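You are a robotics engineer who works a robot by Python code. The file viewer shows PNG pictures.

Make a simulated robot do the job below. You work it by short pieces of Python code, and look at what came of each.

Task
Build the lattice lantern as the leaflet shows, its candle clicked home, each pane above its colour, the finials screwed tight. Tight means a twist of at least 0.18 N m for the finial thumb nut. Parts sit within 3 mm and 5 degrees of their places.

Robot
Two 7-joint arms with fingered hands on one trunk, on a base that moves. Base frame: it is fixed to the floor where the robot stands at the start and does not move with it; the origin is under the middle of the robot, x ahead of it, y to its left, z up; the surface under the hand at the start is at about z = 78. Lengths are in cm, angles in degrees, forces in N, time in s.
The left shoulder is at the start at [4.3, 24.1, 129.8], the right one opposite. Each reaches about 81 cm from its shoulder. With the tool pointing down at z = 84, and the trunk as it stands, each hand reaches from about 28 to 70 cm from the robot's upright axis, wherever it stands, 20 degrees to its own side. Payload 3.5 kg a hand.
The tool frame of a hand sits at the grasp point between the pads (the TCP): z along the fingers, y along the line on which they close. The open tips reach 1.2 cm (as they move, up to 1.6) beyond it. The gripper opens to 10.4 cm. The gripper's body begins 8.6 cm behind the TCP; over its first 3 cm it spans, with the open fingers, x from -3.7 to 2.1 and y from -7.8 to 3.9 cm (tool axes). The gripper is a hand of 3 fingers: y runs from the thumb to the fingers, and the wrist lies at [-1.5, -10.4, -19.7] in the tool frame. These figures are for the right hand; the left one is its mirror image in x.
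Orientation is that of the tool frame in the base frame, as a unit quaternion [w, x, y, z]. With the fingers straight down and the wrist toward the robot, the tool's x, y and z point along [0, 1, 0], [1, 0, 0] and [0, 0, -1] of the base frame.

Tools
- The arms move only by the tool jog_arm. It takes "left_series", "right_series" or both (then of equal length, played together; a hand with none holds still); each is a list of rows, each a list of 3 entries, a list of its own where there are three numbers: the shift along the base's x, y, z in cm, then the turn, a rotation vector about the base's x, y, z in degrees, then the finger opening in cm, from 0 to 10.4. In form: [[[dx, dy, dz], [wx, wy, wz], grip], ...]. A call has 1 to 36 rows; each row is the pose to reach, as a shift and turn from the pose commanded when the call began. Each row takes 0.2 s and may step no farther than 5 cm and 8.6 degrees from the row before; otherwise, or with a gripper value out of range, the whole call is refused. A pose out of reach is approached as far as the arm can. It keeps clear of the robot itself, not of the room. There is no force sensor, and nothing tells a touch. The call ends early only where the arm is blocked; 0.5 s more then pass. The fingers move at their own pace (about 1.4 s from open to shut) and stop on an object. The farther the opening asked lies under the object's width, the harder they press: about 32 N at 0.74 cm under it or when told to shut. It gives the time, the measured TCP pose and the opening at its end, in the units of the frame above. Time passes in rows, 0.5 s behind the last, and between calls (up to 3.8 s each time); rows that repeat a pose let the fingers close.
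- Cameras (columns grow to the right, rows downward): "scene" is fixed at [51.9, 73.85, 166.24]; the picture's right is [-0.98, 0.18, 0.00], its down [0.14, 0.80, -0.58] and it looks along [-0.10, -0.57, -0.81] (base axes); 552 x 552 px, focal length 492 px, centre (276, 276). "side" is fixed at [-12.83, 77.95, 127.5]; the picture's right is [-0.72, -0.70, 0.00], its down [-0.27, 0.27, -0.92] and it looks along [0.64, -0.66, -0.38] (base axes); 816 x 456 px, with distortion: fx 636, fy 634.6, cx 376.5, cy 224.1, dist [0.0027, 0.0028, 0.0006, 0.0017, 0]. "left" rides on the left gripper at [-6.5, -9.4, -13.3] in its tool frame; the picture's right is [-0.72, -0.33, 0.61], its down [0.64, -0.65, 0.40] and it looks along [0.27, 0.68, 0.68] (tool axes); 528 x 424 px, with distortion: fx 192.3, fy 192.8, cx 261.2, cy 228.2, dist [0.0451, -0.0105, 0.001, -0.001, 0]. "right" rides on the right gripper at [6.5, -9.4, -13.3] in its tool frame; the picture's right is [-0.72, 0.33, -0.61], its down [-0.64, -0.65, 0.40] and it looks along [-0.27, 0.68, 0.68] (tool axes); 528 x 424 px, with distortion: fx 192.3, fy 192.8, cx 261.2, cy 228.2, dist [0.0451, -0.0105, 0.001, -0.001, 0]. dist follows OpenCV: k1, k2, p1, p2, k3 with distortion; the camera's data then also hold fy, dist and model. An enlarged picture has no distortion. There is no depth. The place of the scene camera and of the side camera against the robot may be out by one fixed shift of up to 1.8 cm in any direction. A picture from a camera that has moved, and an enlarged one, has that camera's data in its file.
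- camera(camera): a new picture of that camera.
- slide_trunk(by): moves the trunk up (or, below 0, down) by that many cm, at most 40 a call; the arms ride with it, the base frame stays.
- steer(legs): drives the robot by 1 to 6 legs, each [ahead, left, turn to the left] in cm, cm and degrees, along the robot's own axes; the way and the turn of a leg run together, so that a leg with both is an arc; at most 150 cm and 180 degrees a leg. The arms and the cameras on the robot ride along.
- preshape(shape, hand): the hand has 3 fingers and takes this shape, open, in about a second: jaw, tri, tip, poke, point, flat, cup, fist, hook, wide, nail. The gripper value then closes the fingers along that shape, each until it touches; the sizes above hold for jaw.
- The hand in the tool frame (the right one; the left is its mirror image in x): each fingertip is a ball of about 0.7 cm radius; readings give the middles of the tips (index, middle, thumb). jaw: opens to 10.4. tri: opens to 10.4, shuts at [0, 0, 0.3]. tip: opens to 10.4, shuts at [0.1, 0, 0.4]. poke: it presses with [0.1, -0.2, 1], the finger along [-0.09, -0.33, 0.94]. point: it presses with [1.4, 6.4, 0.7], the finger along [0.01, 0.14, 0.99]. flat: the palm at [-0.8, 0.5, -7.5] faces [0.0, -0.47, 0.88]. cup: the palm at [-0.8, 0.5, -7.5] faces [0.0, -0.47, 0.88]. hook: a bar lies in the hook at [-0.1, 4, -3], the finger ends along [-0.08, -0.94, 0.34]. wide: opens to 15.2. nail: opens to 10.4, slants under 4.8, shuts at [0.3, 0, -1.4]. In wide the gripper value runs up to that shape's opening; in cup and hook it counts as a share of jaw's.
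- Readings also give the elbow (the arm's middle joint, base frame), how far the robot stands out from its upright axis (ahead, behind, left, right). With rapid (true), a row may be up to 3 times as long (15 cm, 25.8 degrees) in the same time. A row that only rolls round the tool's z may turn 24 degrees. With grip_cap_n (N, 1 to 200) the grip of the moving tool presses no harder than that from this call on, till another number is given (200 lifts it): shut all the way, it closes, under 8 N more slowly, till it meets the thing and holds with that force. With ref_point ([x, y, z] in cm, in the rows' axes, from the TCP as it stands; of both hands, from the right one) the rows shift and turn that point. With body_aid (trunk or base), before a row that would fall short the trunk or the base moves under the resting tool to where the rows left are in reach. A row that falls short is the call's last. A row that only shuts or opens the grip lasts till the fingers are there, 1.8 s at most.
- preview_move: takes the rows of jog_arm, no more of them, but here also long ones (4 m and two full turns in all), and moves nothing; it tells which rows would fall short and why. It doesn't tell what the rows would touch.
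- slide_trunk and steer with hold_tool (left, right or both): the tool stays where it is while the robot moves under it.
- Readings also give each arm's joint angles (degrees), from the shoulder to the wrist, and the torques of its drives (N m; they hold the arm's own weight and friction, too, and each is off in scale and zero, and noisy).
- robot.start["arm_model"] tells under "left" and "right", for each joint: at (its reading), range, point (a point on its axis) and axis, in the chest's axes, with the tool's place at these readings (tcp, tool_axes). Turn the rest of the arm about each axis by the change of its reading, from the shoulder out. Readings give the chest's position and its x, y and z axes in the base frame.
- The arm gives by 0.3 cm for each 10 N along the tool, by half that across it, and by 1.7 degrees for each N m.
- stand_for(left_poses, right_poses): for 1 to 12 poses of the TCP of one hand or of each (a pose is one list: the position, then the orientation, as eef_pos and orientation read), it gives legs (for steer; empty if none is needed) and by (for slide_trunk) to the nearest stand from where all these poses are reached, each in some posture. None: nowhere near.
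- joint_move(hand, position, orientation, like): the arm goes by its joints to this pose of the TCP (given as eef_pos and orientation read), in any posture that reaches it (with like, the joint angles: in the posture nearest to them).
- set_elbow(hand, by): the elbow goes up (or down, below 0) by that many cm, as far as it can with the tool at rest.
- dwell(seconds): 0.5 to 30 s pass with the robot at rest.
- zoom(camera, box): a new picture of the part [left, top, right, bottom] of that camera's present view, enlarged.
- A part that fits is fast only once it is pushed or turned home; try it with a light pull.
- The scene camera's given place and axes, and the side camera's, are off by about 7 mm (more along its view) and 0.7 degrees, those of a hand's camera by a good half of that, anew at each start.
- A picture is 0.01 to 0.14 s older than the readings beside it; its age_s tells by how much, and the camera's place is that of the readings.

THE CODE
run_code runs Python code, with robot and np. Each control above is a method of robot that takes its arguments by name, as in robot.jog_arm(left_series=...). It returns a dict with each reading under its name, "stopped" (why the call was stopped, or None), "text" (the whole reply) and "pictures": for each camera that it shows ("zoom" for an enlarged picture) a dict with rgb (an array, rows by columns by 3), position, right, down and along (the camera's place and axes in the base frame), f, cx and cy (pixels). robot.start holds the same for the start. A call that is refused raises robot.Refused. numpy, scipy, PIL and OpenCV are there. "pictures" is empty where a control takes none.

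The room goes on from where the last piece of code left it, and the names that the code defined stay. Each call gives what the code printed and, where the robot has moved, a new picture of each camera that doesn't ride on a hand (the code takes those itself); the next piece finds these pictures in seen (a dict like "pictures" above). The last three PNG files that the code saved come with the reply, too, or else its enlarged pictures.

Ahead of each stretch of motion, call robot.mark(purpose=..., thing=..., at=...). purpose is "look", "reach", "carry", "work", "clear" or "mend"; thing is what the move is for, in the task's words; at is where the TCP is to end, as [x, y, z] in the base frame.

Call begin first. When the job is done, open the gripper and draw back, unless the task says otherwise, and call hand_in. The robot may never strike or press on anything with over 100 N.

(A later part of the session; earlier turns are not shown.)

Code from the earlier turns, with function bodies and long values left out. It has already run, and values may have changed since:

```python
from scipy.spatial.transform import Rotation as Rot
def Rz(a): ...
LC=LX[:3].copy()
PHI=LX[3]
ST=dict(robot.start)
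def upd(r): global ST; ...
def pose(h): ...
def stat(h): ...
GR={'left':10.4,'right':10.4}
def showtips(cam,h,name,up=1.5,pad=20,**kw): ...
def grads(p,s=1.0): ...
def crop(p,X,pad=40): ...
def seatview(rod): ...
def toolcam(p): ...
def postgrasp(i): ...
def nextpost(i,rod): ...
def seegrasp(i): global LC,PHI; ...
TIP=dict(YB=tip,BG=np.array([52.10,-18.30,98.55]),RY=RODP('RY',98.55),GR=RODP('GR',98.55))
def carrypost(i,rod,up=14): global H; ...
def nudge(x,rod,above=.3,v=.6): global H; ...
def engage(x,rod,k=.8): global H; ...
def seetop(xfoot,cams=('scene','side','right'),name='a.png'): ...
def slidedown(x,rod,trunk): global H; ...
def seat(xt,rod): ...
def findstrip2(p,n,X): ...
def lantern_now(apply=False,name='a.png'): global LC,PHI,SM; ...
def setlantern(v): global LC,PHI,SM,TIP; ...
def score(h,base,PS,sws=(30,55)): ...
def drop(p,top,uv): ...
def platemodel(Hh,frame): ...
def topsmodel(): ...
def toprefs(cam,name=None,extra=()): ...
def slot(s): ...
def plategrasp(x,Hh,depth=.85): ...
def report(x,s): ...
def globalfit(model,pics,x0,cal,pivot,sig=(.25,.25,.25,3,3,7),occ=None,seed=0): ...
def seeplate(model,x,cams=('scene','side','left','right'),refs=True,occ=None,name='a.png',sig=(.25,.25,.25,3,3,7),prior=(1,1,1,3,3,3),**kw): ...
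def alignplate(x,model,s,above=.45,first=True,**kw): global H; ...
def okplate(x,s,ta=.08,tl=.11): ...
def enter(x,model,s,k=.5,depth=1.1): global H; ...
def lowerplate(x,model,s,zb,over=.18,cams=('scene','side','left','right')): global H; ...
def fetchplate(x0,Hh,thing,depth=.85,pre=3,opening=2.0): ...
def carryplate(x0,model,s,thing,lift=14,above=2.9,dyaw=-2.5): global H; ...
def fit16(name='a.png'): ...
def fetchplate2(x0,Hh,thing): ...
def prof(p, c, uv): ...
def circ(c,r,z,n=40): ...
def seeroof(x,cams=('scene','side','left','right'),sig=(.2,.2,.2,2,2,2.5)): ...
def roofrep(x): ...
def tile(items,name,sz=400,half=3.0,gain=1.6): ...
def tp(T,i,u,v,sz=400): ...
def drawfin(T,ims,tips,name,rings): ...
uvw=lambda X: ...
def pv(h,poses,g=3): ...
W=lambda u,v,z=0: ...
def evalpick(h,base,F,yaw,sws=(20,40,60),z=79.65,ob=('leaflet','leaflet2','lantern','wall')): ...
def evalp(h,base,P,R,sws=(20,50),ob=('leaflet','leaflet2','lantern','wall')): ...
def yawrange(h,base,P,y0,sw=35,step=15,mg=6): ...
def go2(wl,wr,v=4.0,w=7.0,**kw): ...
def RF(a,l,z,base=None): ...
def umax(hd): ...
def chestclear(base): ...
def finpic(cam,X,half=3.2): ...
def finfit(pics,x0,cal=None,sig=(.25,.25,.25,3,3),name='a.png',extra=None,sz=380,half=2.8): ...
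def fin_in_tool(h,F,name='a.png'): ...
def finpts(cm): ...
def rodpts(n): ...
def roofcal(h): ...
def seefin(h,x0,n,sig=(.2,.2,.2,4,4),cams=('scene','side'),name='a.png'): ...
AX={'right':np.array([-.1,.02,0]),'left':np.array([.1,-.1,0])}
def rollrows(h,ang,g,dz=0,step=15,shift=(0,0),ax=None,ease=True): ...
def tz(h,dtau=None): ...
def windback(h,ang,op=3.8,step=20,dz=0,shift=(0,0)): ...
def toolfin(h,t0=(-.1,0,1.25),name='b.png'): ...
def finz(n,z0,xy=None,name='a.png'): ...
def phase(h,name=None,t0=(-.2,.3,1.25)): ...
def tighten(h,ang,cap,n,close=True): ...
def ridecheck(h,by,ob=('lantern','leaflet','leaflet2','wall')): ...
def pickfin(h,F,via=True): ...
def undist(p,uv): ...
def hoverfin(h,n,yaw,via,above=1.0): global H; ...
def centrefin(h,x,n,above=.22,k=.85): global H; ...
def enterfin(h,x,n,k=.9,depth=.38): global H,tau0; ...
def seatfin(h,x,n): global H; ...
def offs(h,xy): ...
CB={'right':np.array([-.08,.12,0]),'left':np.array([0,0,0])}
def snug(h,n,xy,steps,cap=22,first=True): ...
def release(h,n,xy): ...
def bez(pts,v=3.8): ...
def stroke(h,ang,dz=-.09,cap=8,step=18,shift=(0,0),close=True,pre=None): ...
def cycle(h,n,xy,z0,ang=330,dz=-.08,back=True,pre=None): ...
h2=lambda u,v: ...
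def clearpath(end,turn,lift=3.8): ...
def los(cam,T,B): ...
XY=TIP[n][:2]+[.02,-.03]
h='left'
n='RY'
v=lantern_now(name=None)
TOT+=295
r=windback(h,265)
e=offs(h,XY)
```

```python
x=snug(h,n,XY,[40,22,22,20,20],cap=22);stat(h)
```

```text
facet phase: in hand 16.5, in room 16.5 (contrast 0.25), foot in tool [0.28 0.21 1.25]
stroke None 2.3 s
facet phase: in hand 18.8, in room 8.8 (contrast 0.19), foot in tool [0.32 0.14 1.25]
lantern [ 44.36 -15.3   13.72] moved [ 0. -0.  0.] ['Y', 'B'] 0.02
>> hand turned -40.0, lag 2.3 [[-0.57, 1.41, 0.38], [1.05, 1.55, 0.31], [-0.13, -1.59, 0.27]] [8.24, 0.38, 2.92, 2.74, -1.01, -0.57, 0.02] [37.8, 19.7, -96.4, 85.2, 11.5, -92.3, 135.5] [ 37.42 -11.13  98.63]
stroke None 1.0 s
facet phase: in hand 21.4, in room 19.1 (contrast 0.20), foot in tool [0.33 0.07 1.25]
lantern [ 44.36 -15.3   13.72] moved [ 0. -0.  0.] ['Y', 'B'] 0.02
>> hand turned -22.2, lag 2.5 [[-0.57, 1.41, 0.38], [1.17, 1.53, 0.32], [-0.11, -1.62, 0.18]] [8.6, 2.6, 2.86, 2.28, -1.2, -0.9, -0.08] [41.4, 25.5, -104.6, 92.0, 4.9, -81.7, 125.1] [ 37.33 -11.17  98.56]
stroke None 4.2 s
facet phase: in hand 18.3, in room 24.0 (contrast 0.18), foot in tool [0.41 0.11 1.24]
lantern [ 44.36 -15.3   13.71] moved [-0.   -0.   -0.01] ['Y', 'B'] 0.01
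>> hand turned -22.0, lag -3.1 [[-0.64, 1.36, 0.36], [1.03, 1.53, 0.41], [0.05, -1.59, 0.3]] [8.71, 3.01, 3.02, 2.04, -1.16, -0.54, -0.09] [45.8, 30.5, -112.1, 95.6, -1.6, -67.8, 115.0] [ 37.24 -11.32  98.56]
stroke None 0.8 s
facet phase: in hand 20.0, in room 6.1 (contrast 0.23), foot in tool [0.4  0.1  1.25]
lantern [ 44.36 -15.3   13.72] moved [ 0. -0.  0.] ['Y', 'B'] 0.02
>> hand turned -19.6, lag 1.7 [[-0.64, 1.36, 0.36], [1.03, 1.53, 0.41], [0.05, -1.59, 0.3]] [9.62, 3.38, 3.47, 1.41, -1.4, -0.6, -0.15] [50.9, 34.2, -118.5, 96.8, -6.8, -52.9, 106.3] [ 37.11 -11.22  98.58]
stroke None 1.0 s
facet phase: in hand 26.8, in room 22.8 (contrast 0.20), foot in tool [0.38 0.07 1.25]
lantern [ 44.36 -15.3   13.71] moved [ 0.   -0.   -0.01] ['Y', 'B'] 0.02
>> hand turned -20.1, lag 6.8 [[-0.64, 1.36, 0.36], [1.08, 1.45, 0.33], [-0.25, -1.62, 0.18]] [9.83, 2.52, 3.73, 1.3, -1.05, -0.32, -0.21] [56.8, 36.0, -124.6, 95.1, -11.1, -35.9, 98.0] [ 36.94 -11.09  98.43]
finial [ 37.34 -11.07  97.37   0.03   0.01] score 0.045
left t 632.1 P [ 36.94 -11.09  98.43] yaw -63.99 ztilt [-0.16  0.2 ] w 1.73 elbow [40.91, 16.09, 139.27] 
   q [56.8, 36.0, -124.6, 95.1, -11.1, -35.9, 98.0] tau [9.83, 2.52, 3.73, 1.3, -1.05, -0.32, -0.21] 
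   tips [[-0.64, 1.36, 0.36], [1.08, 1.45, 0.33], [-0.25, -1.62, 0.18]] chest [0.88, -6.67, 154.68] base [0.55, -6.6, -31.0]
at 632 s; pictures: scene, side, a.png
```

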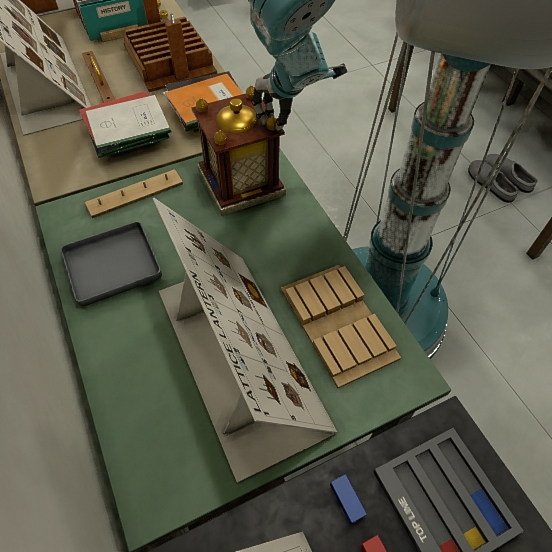

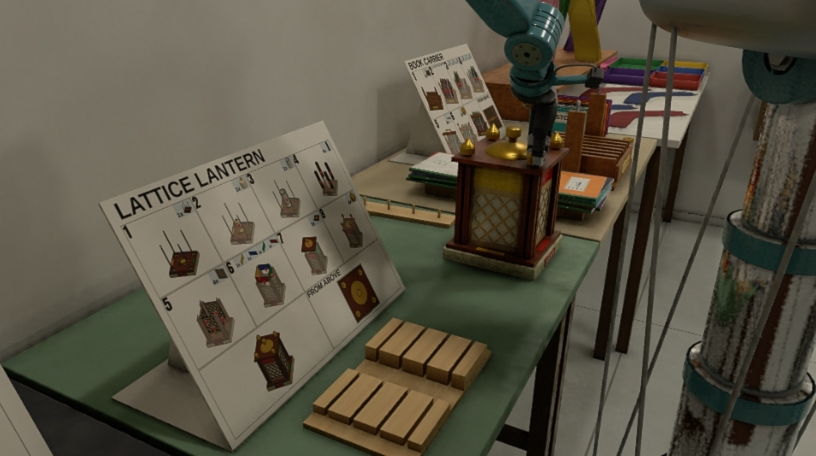

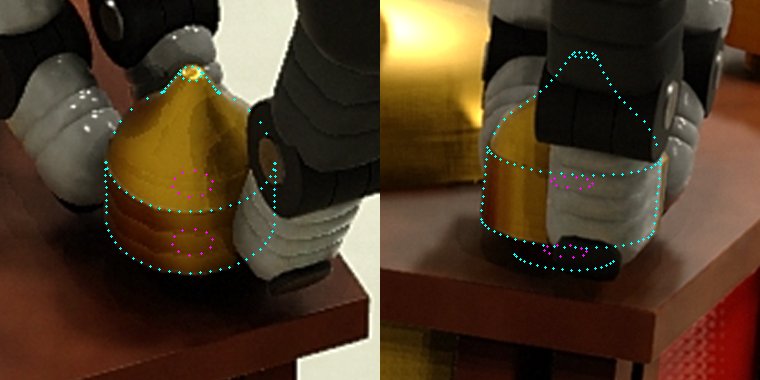

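```python
def snug1(h,a,cap=22,dz=0,shift=(0,0)):
    w0,_=phase(h);R0=pose(h)[1];r=stroke(h,-a,dz=dz,cap=cap,close=False,step=8,shift=shift);w1,t=phase(h);da=Rot.from_matrix(pose(h)[1]@R0.T).as_rotvec(degrees=True)[2]
    lag=(w1-w0-da+6)%30-6;v=lantern_now(name=None)
    print('>> hand turned %.1f, lag %.1f'%(da,lag),ST[h+'_fingertips'],ST[h+'_joint torques'],ST[h+'_joint angles'],pose(h)[0]);return lag,v
lag,v=snug1(h,20,dz=.17,shift=(.18,0));showtips(h,h,'c.png');x=finz(n,97.42,xy=XY)
```

```text
facet phase: in hand 26.8, in room 22.8 (contrast 0.20), foot in tool [0.38 0.07 1.25]
stroke None 1.2 s
facet phase: in hand 10.6, in room 16.7 (contrast 0.17), foot in tool [ 0.28 -0.02  1.25]
lantern [ 44.36 -15.3   13.69] moved [ 0.   -0.   -0.03] ['Y', 'B'] 0.02
>> hand turned -19.8, lag 13.8 [[-0.47, 1.37, 0.48], [1.21, 1.39, 0.28], [-0.56, -1.5, 0.27]] [11.81, 2.9, 4.34, 0.3, -0.69, -0.7, -0.32] [61.2, 36.1, -128.3, 90.7, -15.5, -17.8, 89.8] [ 37.15 -11.08  98.51]
finial [ 37.32 -11.08  97.38  -0.03  -0.02] score 0.042
at 633 s; pictures: scene, side, c.png, a.png
```

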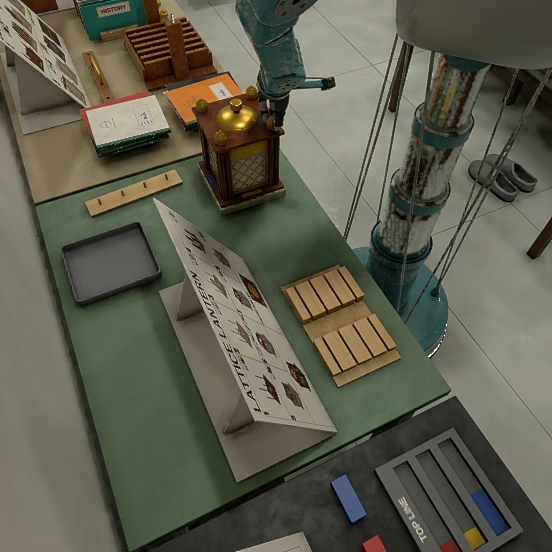

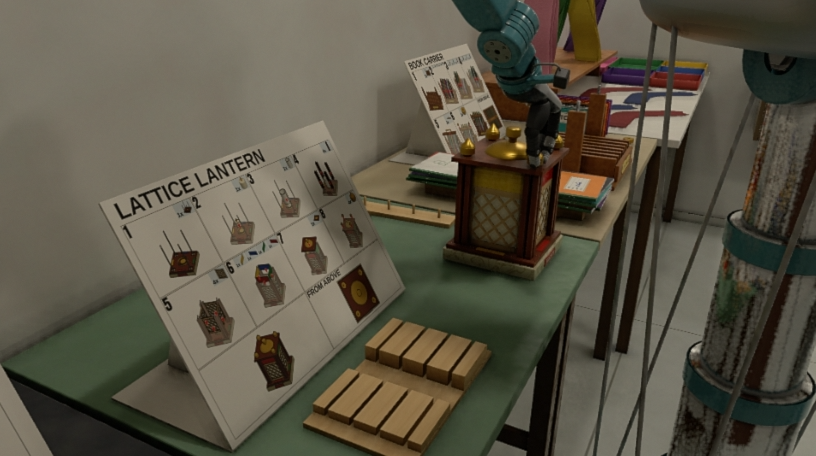

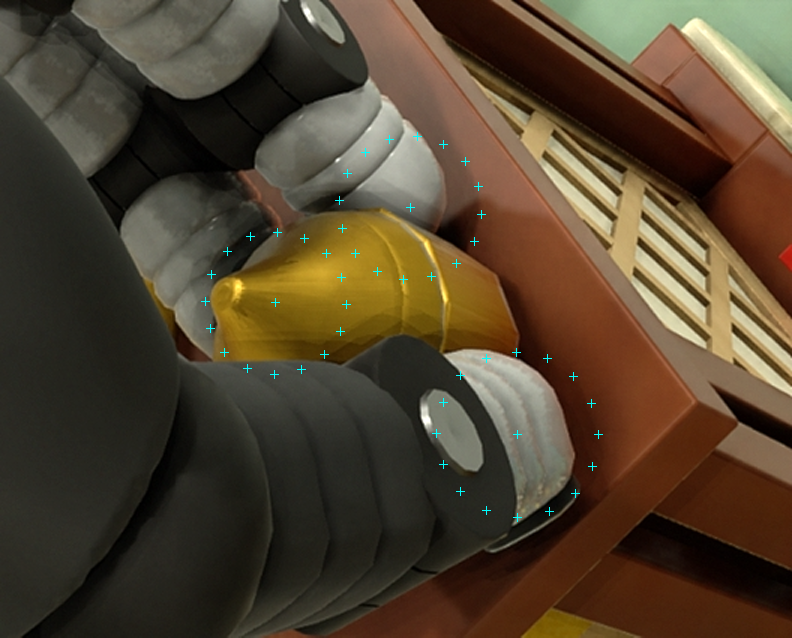

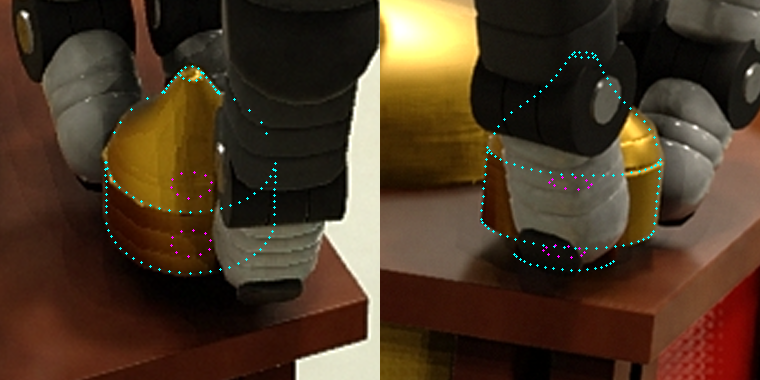

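```python
lag,v=snug1(h,9,dz=.03)
release(h,n,XY)
```

```text
facet phase: in hand 10.6, in room 16.8 (contrast 0.17), foot in tool [ 0.28 -0.02  1.25]
stroke None 1.1 s
facet phase: in hand 10.8, in room 7.8 (contrast 0.12), foot in tool [ 0.57 -0.03  1.25]
lantern [ 44.37 -15.3   13.7 ] moved [ 0.   -0.   -0.02] ['Y', 'B'] 0.02
>> hand turned -9.2, lag 0.2 [[-0.61, 1.13, 0.26], [1.2, 1.48, 0.3], [-0.2, -1.48, 0.21]] [12.53, 2.83, 5.34, -1.48, -0.78, -1.3, -0.44] [62.4, 35.6, -129.1, 87.9, -18.1, -9.2, 86.6] [ 36.84 -10.94  98.63]
left t 635.7 P [ 37.42 -11.28  98.84] yaw -92.86 ztilt [-0.23 -0.11] w 3.77 elbow [41.77, 15.39, 141.37] 
   q [63.0, 35.4, -129.2, 87.6, -17.9, -9.0, 86.6] tau [8.45, 1.49, 2.73, 1.1, -0.01, 0.1, 0.01] 
   tips [[-0.66, 2.68, 0.49], [1.07, 2.59, 0.41], [0.04, -2.81, 0.26]] chest [1.1, -6.63, 154.76] base [0.55, -6.6, -31.0]
load [ 4.08  1.34  2.61 -2.58 -0.77 -1.4  -0.45] wrench on tool [-6.83  2.74 -1.31  0.07  0.07  0.28]
facet phase: in hand 11.2, in room 8.4 (contrast 0.23), foot in tool [-0.14 -0.44  1.25]
finial [ 37.32 -11.09  97.4   -0.04   0.01] score 0.040
lantern [ 44.37 -15.3   13.71] moved [ 0.   -0.   -0.01] ['Y', 'B'] 0.01
at 636 s; pictures: scene, side, a.png
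```

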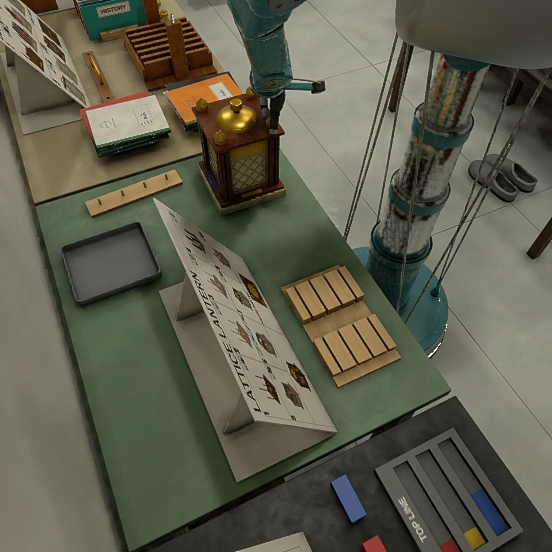

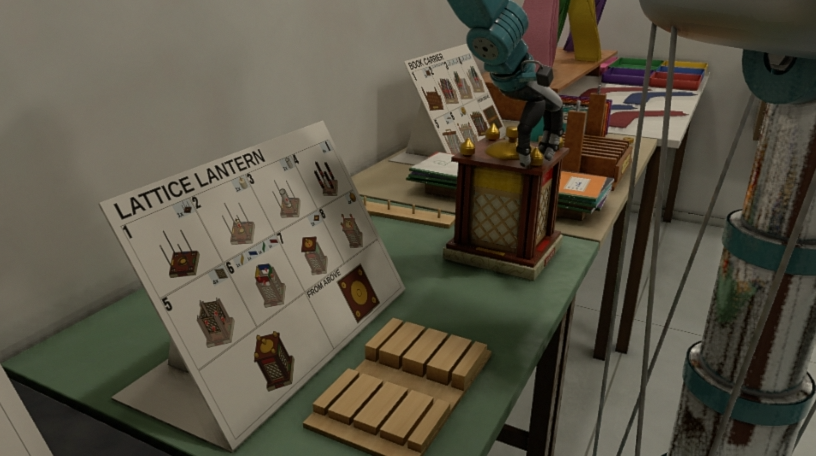

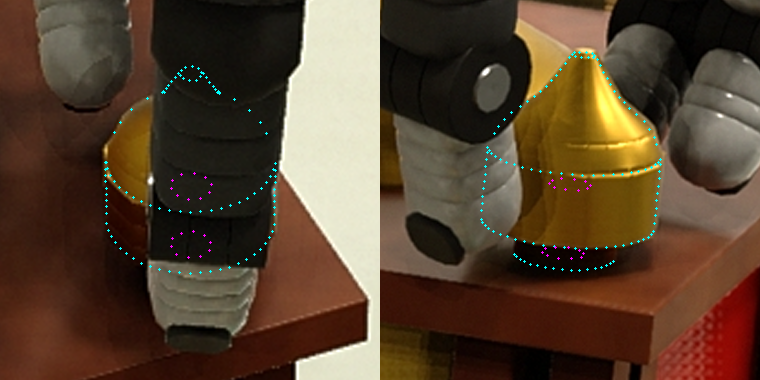

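```python
import re,json
def cmdpos(h):
    t=robot.preview_move(**{h+'_series':[[[0,0,0],[0,0,0],GR[h]]]})['text'];tips=np.array(json.loads(t[t.index('[['):]));P,R=pose(h)
    return (tips-np.array(ST[h+'_fingertips'])@R.T).mean(0)
Pc=cmdpos(h);P,R=pose(h);sh=XY-(Pc+R@AX[h])[:2];print('commanded',Pc,'shift',sh)
sh=np.clip(sh,-.3,.3)*.8;dz=98.72-Pc[2]
robot.mark(purpose='work',thing='finial',at=[*XY.tolist(),98.7])
r=windback(h,115,step=16,dz=float(np.clip(dz,-.15,.15)),shift=tuple(sh));stat(h);e=offs(h,XY);x=finz(n,97.42,xy=XY);print(e)
```

```text
commanded [ 37.49 -11.21  98.82] shift [-0.23  0.05]
back None 2.4 s
left t 638.1 P [ 37.5  -11.02  98.76] yaw 22.17 ztilt [-0.03  0.16] w 3.75 elbow [34.09, 10.14, 131.63] 
   q [37.9, 19.2, -96.0, 84.8, 12.6, -93.5, 136.8] tau [7.39, -0.77, 2.5, 2.25, -0.52, -0.44, -0.08] 
   tips [[-0.67, 2.42, 0.43], [1.07, 2.59, 0.41], [0.04, -2.66, 0.31]] chest [1.03, -6.63, 154.82] base [0.55, -6.6, -31.0]
facet phase: in hand 17.3, in room 9.5 (contrast 0.27), foot in tool [0.16 0.   1.25]
axis off: readings [-0.07 -0.1 ] camera [-0.04 -0.01]
finial [ 37.33 -11.07  97.39   0.01   0.01] score 0.075
[-0.05 -0.05]
at 638 s; pictures: scene, side, a.png
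```

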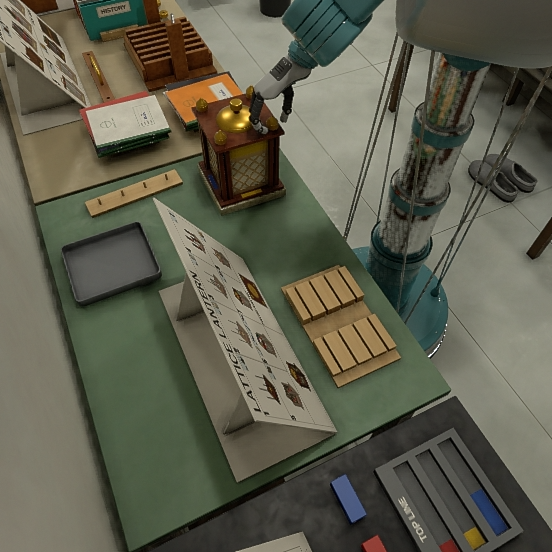

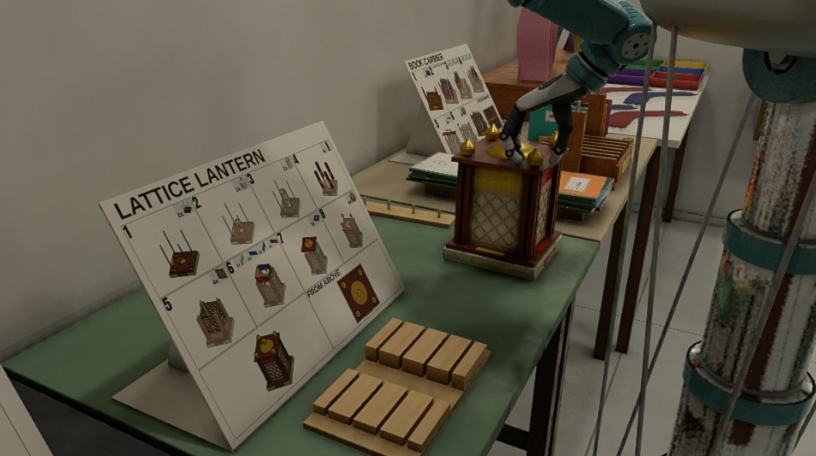

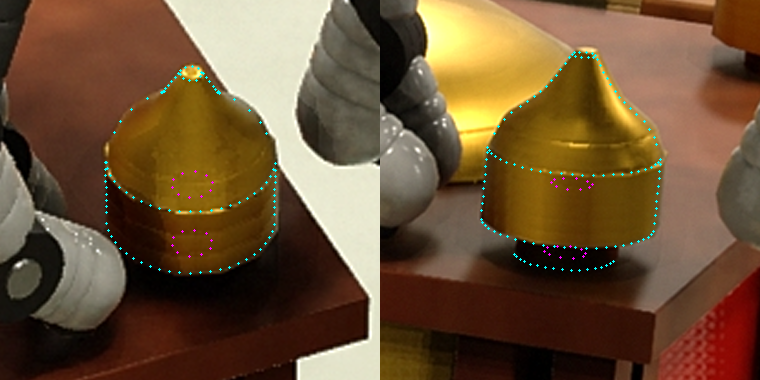

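```python
w0,_=phase(h);R0=pose(h)[1];tq0=np.array(ST[h+'_joint torques'])
r=stroke(h,-22,dz=0,cap=22,close=True,step=8,pre=(-.05,-.05));w1,t=phase(h);da=Rot.from_matrix(pose(h)[1]@R0.T).as_rotvec(degrees=True)[2]
print('hand %.1f lag %.1f'%(da,(w1-w0-da+6)%30-6));stat(h);lantern_now(name=None);showtips(h,h,'c.png')
```

```text
facet phase: in hand 17.4, in room 9.5 (contrast 0.27), foot in tool [0.16 0.   1.25]
stroke None 2.7 s
facet phase: in hand 8.4, in room 8.6 (contrast 0.15), foot in tool [0.38 0.02 1.25]
hand -22.0 lag 21.0
left t 640.8 P [ 37.37 -11.24  98.68] yaw 0.16 ztilt [ 0.08 -0.08] w 1.63 elbow [35.72, 12.19, 133.16] 
   q [41.4, 24.5, -104.4, 91.2, 6.1, -83.1, 126.5] tau [8.49, 0.94, 3.35, 3.81, -1.07, -0.67, -0.2] 
   tips [[-0.48, 1.44, 0.4], [1.21, 1.44, 0.34], [-0.37, -1.53, 0.18]] chest [0.97, -6.62, 154.9] base [0.55, -6.6, -31.0]
lantern [ 44.37 -15.3   13.72] moved [ 0. -0. -0.] ['Y', 'B'] 0.02
at 641 s; pictures: scene, side, c.png
```

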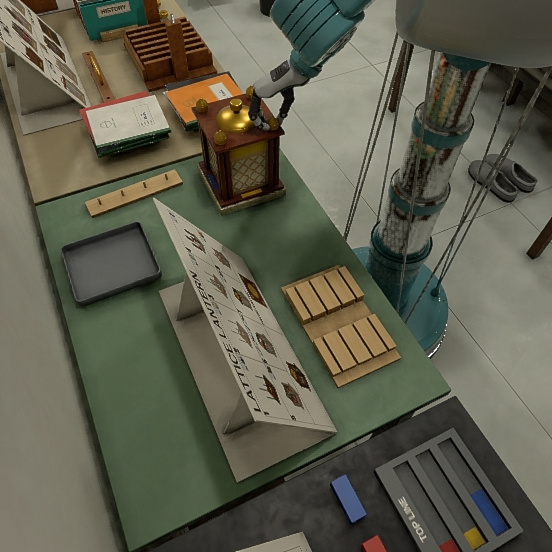

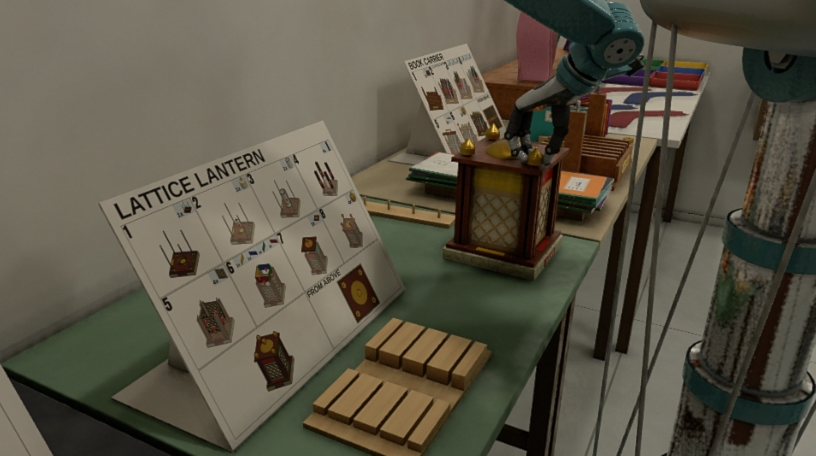

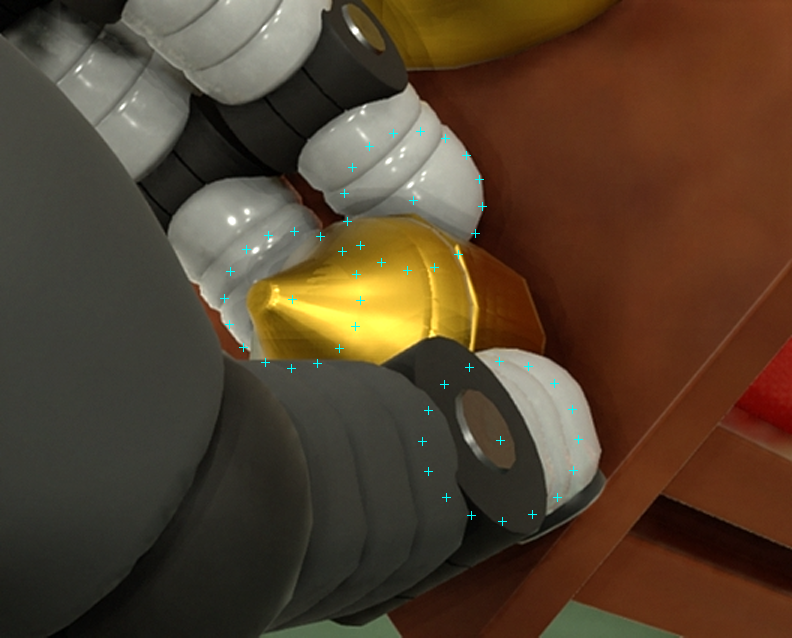

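```python
lag,v=snug1(h,16);showtips(h,h,'c.png')
```

```text
facet phase: in hand 8.4, in room 8.5 (contrast 0.16), foot in tool [0.38 0.02 1.25]
stroke None 1.1 s
facet phase: in hand 20.4, in room 4.3 (contrast 0.09), foot in tool [0.62 1.68 1.25]
lantern [ 44.25 -14.9   10.75] moved [-0.11  0.4  -2.97] ['Y', 'B'] 0.02
>> hand turned -16.3, lag 12.0 [[-0.44, -0.04, -0.11], [1.12, 1.72, 0.48], [0.13, -1.22, 0.19]] [9.73, 5.08, 3.73, 1.36, -1.6, -1.71, -0.11] [43.8, 28.9, -109.1, 95.1, 0.4, -73.6, 118.6] [ 37.04 -11.33  98.7 ]
at 642 s; pictures: scene, side, c.png
```

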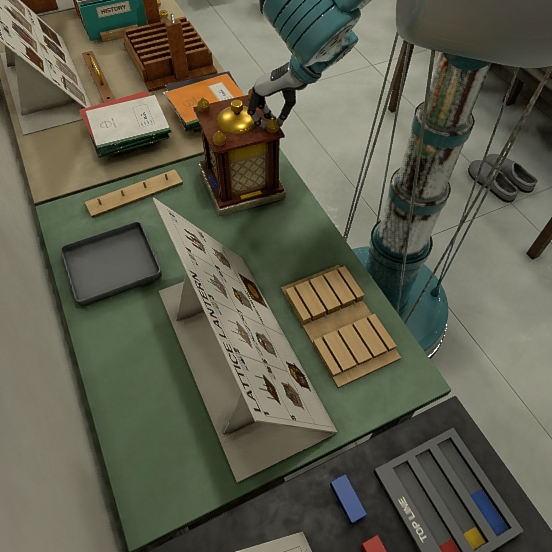

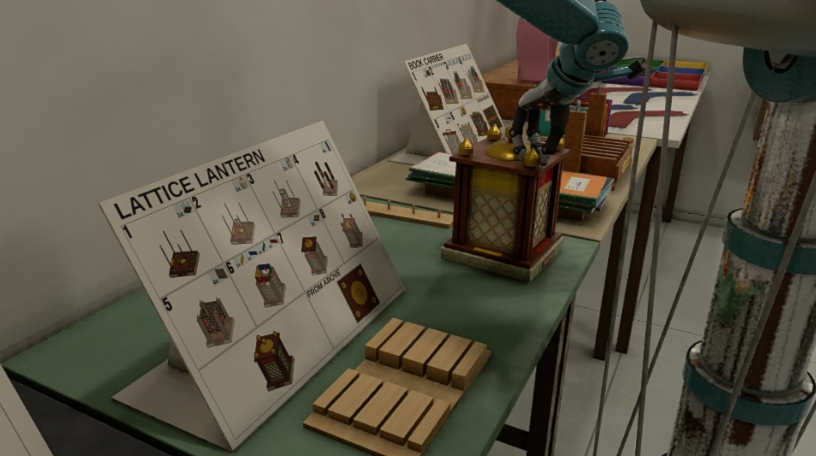

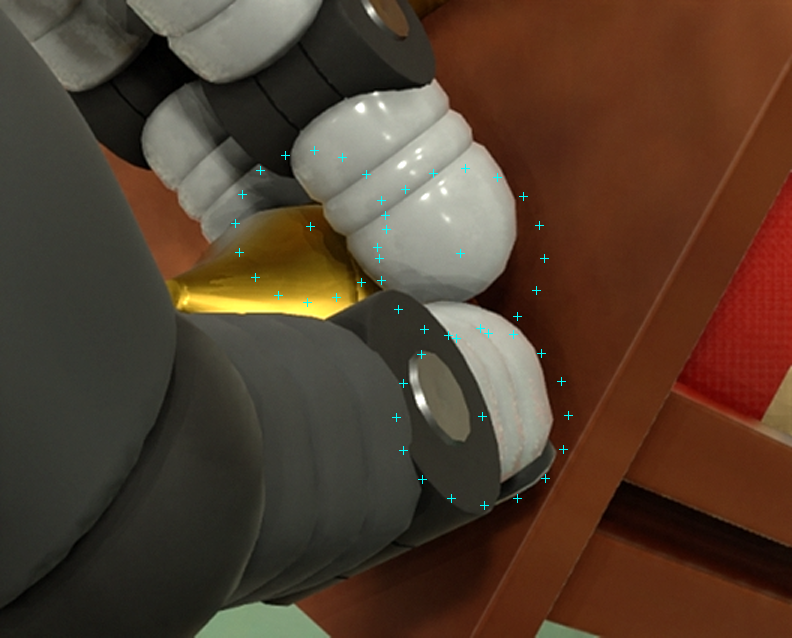

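```python
P,R=pose(h);d=(R@[-.25,0,0]).round(3).tolist();tauL=np.array(ST[h+'_joint torques'])
robot.mark(purpose='mend',thing='finial',at=(P+d).tolist())
r=upd(robot.jog_arm(left_series=[[[0,0,0],[0,0,0],4.2]]));GR[h]=4.2;print(r.get('stopped'));stat(h)
print('wrench',tz(h,tauL-np.array(ST[h+'_joint torques'])))
v=lantern_now(apply=True,name='b.png');print(TIP);XY=TIP['RY'][:2]+[.02,-.03]
x=finz('RY',97.42,xy=XY);P,R=pose(h);t=R.T@(x[:3]-P);print('foot in tool',t);phase(h,t0=(-t[0],t[1],t[2]));showtips(h,h,'c.png')
```

```text
None
left t 643.9 P [ 37.47 -11.19  98.82] yaw -15.85 ztilt [ 0.05 -0.25] w 4.29 elbow [37.12, 14.2, 134.27] 
   q [44.1, 29.2, -109.0, 95.2, 0.7, -73.6, 118.4] tau [7.02, 0.76, 2.79, 2.53, -0.66, -0.18, 0.01] 
   tips [[-0.58, 2.81, 0.37], [1.15, 2.81, 0.36], [0.05, -2.88, 0.27]] chest [1.04, -6.63, 154.9] base [0.55, -6.6, -31.0]
wrench [-4.15 -4.92 -7.56  0.21  0.09  0.18]
lantern [ 44.25 -14.9   10.74] moved [-0.11  0.4  -2.98] ['Y', 'B'] 0.02
{'YB': array([48.84, -8.05, 98.55]), 'BG': array([ 51.01, -19.51,  98.55]), 'RY': array([ 37.43, -10.29,  98.55]), 'GR': array([ 39.59, -21.72,  98.55])}
finial [ 37.45 -10.31  97.39   0.01   0.01] score 0.074
foot in tool [ 0.85 -0.26  1.42]
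facet phase: in hand 20.7, in room 4.9 (contrast 0.23), foot in tool [ 1.03 -0.22  1.42]
at 644 s; pictures: scene, side, b.png, a.png, c.png
```

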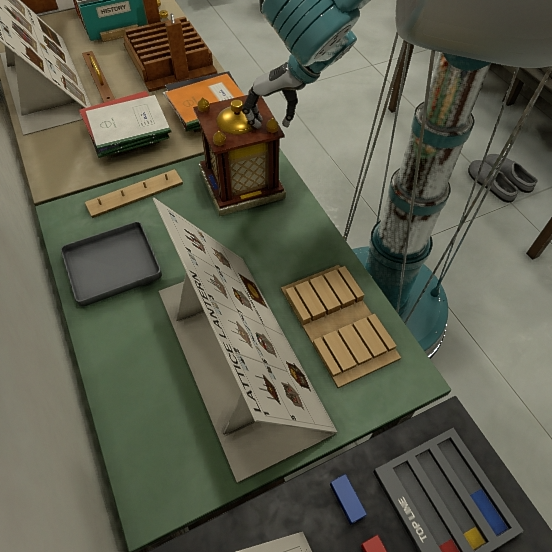

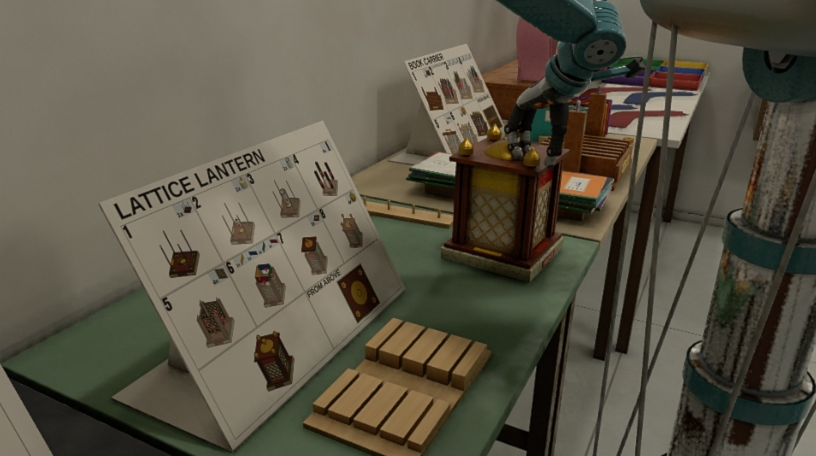

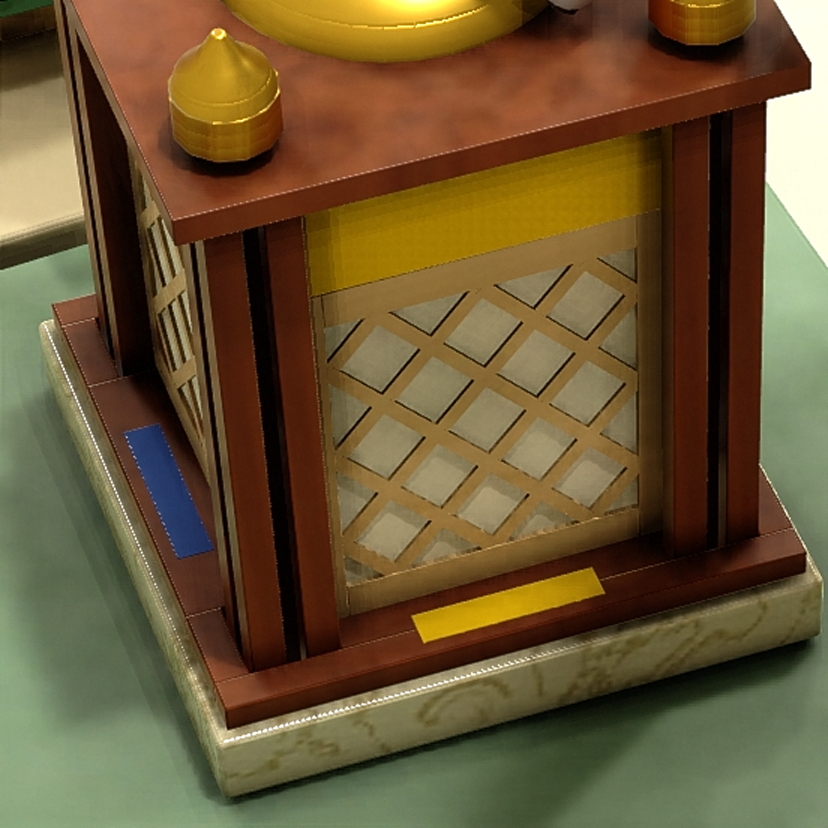

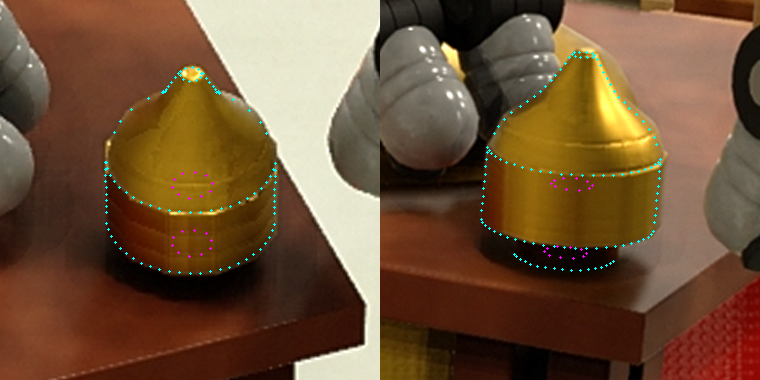

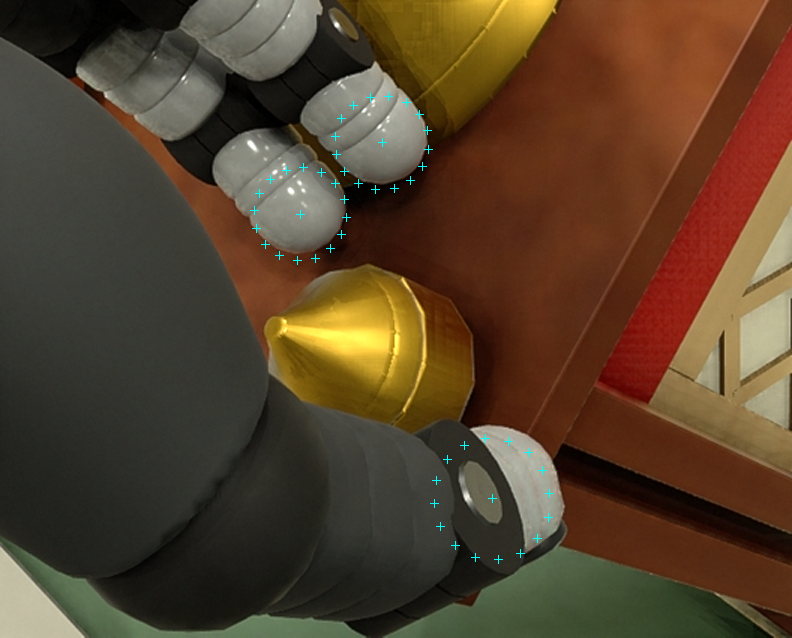

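```python
h='left';n='RY';XY=np.array([37.45,-10.31]);P,R=pose(h);Pc=cmdpos(h);AX[h]=np.array([0.0,-.08,0]);a=R@AX[h]
sh=np.array([*(XY-(Pc+a)[:2]),98.66-Pc[2]]);print(Pc,sh)
angs=[3,9]+list(np.linspace(9,95,6)[1:])+[102]
rows=[[(a-Rz(t)@a+sh*(.55 if k==0 else 1)).round(3).tolist(),[0,0,round(float(t),2)],3.8] for k,t in enumerate(angs)]
t=robot.preview_move(left_series=rows)['text'];print(t)
robot.mark(purpose='mend',thing='finial',at=[*XY.tolist(),98.66])
if t.startswith('every'):
    r=upd(robot.jog_arm(left_series=rows));GR[h]=3.8;print(r.get('stopped'));stat(h);e=offs(h,XY);lantern_now(name=None);showtips(h,h,'c.png');print(e,cmdpos(h))
```

```text
[ 37.26 -11.28  98.67] [ 0.26  0.95 -0.01]
every row is in reach
left fingertips at the last pose, as now bent (base frame): [[38.3, -7.4, 98.3], [36.6, -7.3, 98.3], [37.3, -13.1, 98.4]]
None
left t 645.9 P [ 37.49 -10.32  98.63] yaw 86.22 ztilt [-0.23 -0.11] w 3.78 elbow [30.13, 4.23, 129.98] 
   q [33.2, 5.5, -68.3, 57.7, 27.3, -106.4, 168.0] tau [8.39, -2.13, 1.48, 2.95, -0.26, -0.56, -0.06] 
   tips [[-0.64, 2.69, 0.35], [1.1, 2.59, 0.34], [0.02, -2.62, 0.3]] chest [1.04, -6.63, 154.86] base [0.55, -6.6, -31.0]
facet phase: in hand 9.0, in room 5.3 (contrast 0.20), foot in tool [0.12 0.04 1.25]
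axis off: readings [-0.03  0.09] camera [-0.04  0.  ]
lantern [ 44.25 -14.89  10.74] moved [ 0.  0. -0.] ['Y', 'B'] 0.02
[-0.04  0.05] [ 37.5  -10.23  98.66]
at 646 s; pictures: scene, side, c.png
```

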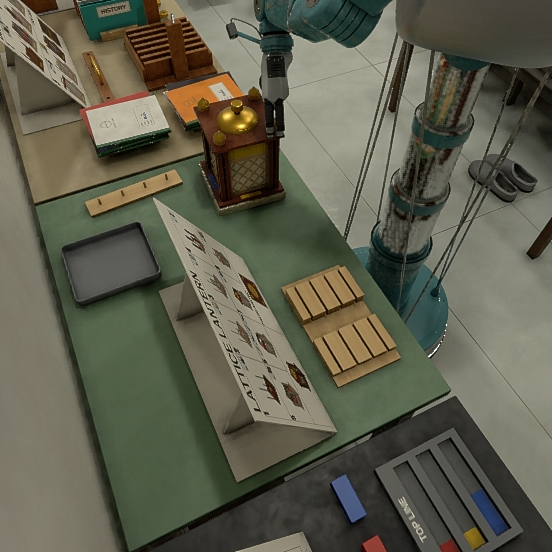

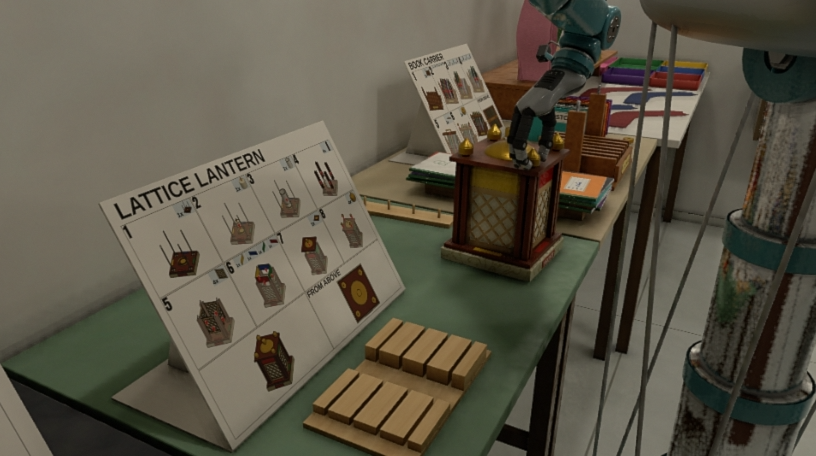

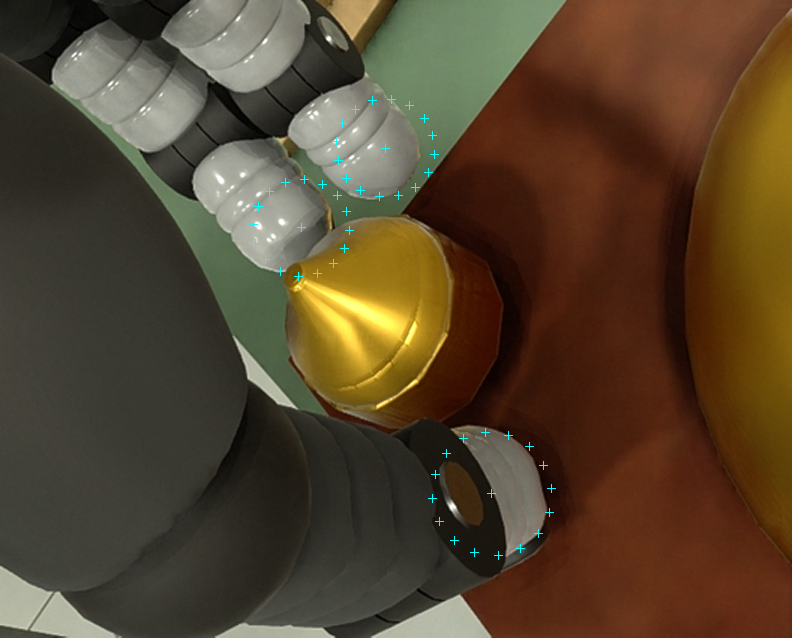

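```python
P,R=pose(h);tqU=np.array(ST[h+'_joint torques']);pre=(R@[.2,0,0])[:2];AX[h]=np.array([-.1,-.08,0])
robot.mark(purpose='work',thing='finial',at=[*XY.tolist(),98.66])
w0,_=phase(h);R0=R
r=stroke(h,-19,dz=0,cap=24,close=True,step=7,pre=tuple(pre));w1,t=phase(h);da=Rot.from_matrix(pose(h)[1]@R0.T).as_rotvec(degrees=True)[2]
print('hand %.1f lag %.1f'%(da,(w1-w0-da+6)%30-6));stat(h);lantern_now(name=None);showtips(h,h,'c.png')
```

```text
facet phase: in hand 9.0, in room 5.3 (contrast 0.20), foot in tool [0.12 0.04 1.25]
stroke None 2.3 s
facet phase: in hand 27.3, in room 4.4 (contrast 0.19), foot in tool [-0.25  0.06  1.25]
hand -19.1 lag 18.2
left t 648.2 P [ 37.14 -10.19  98.64] yaw 67.16 ztilt [ 0.11 -0.02] w 1.79 elbow [30.61, 6.41, 129.84] 
   q [32.5, 9.3, -76.1, 67.3, 22.3, -105.5, 158.6] tau [8.92, -0.83, 2.23, 2.26, -1.07, -0.57, -0.08] 
   tips [[-0.62, 1.76, 0.38], [1.17, 1.18, 0.37], [-0.26, -1.54, 0.2]] chest [1.01, -6.66, 154.86] base [0.55, -6.6, -31.0]
lantern [ 44.25 -14.9   10.75] moved [0.   0.   0.01] ['Y', 'B'] 0.02
at 648 s; pictures: scene, side, c.png
```

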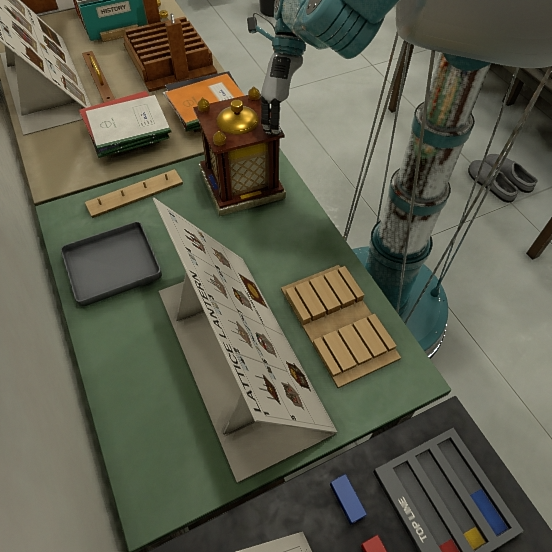

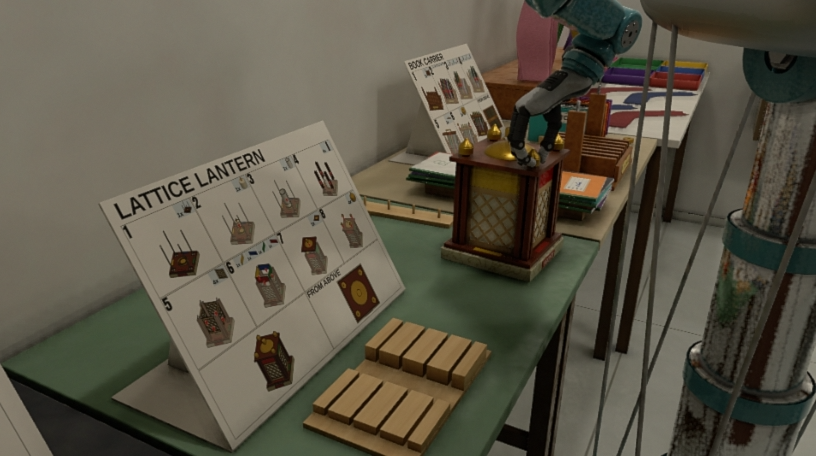

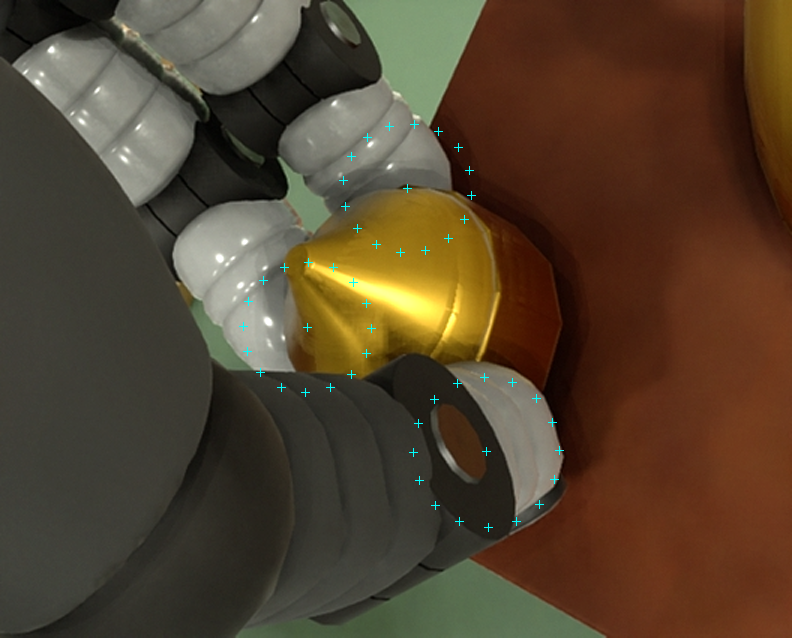

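```python
P,R=pose(h);lag,v=snug1(h,9,cap=24,shift=tuple((R@[-.1,0,0])[:2]));showtips(h,h,'c.png')
```

```text
facet phase: in hand 27.3, in room 4.4 (contrast 0.18), foot in tool [-0.25  0.06  1.24]
stroke None 0.9 s
facet phase: in hand 5.3, in room 3.9 (contrast 0.18), foot in tool [-0.26  0.08  1.25]
lantern [ 44.25 -14.89  10.75] moved [0.   0.   0.01] ['Y', 'B'] 0.02
>> hand turned -8.6, lag 8.1 [[-0.71, 1.8, 0.43], [1.1, 1.11, 0.3], [-0.37, -1.58, 0.12]] [9.77, 0.66, 2.31, 2.17, -1.83, -0.36, -0.02] [33.7, 11.3, -81.1, 70.9, 21.8, -104.0, 154.7] [ 37.09 -10.18  98.63]
at 649 s; pictures: scene, side, c.png
```

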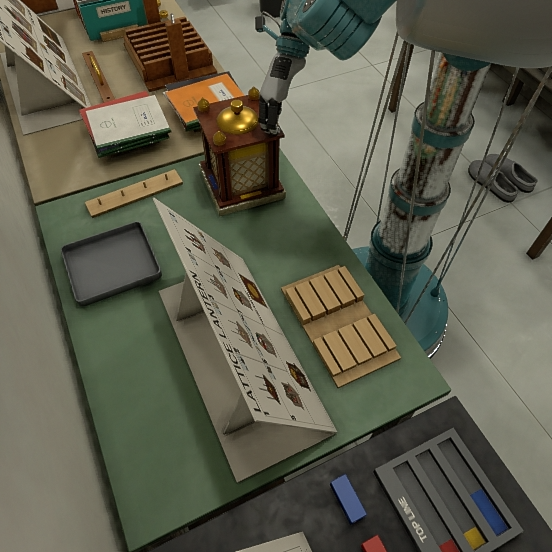

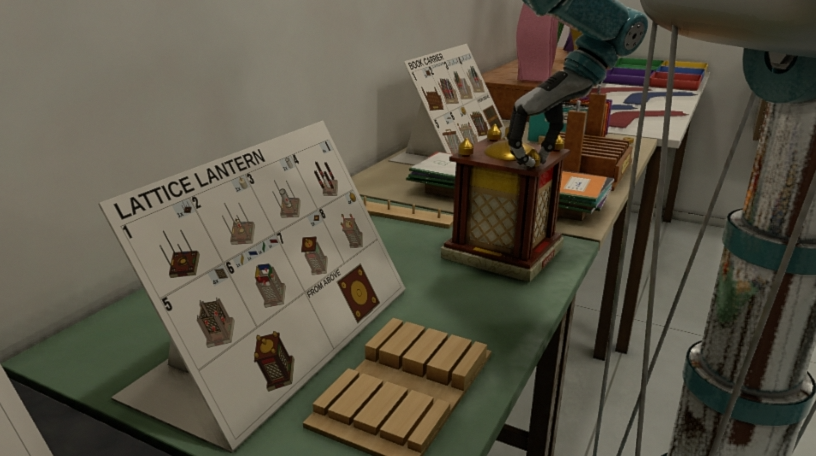

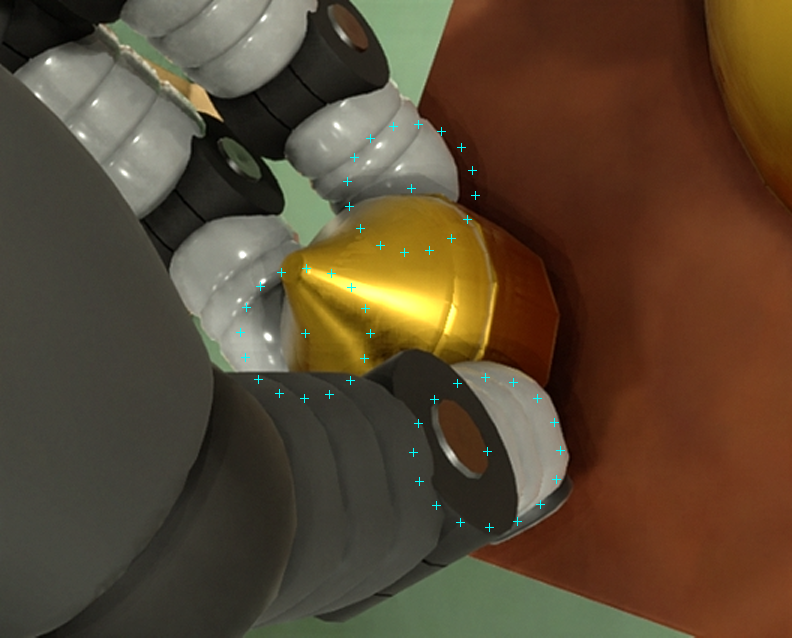

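```python
P,R=pose(h);lag,v=snug1(h,8,cap=24,shift=tuple((R@[-.24,0,0])[:2]));showtips(h,h,'c.png');print(cmdpos(h)-pose(h)[0])
```

```text
facet phase: in hand 5.5, in room 4.0 (contrast 0.19), foot in tool [-0.26  0.08  1.25]
stroke None 0.7 s
facet phase: in hand 10.3, in room 0.6 (contrast 0.23), foot in tool [-0.22  0.14  1.25]
lantern [ 44.25 -14.89  10.74] moved [0. 0. 0.] ['Y', 'B'] 0.02
>> hand turned -8.2, lag 4.8 [[-0.71, 1.8, 0.43], [1.21, 1.15, 0.37], [-0.37, -1.58, 0.12]] [12.11, 0.44, 3.37, 1.96, -3.58, -0.16, 0.2] [34.2, 13.1, -84.1, 74.2, 20.0, -102.5, 150.1] [ 37.09 -10.17  98.63]
[ 0.62 -0.15  0.08]
at 650 s; pictures: scene, side, c.png
```

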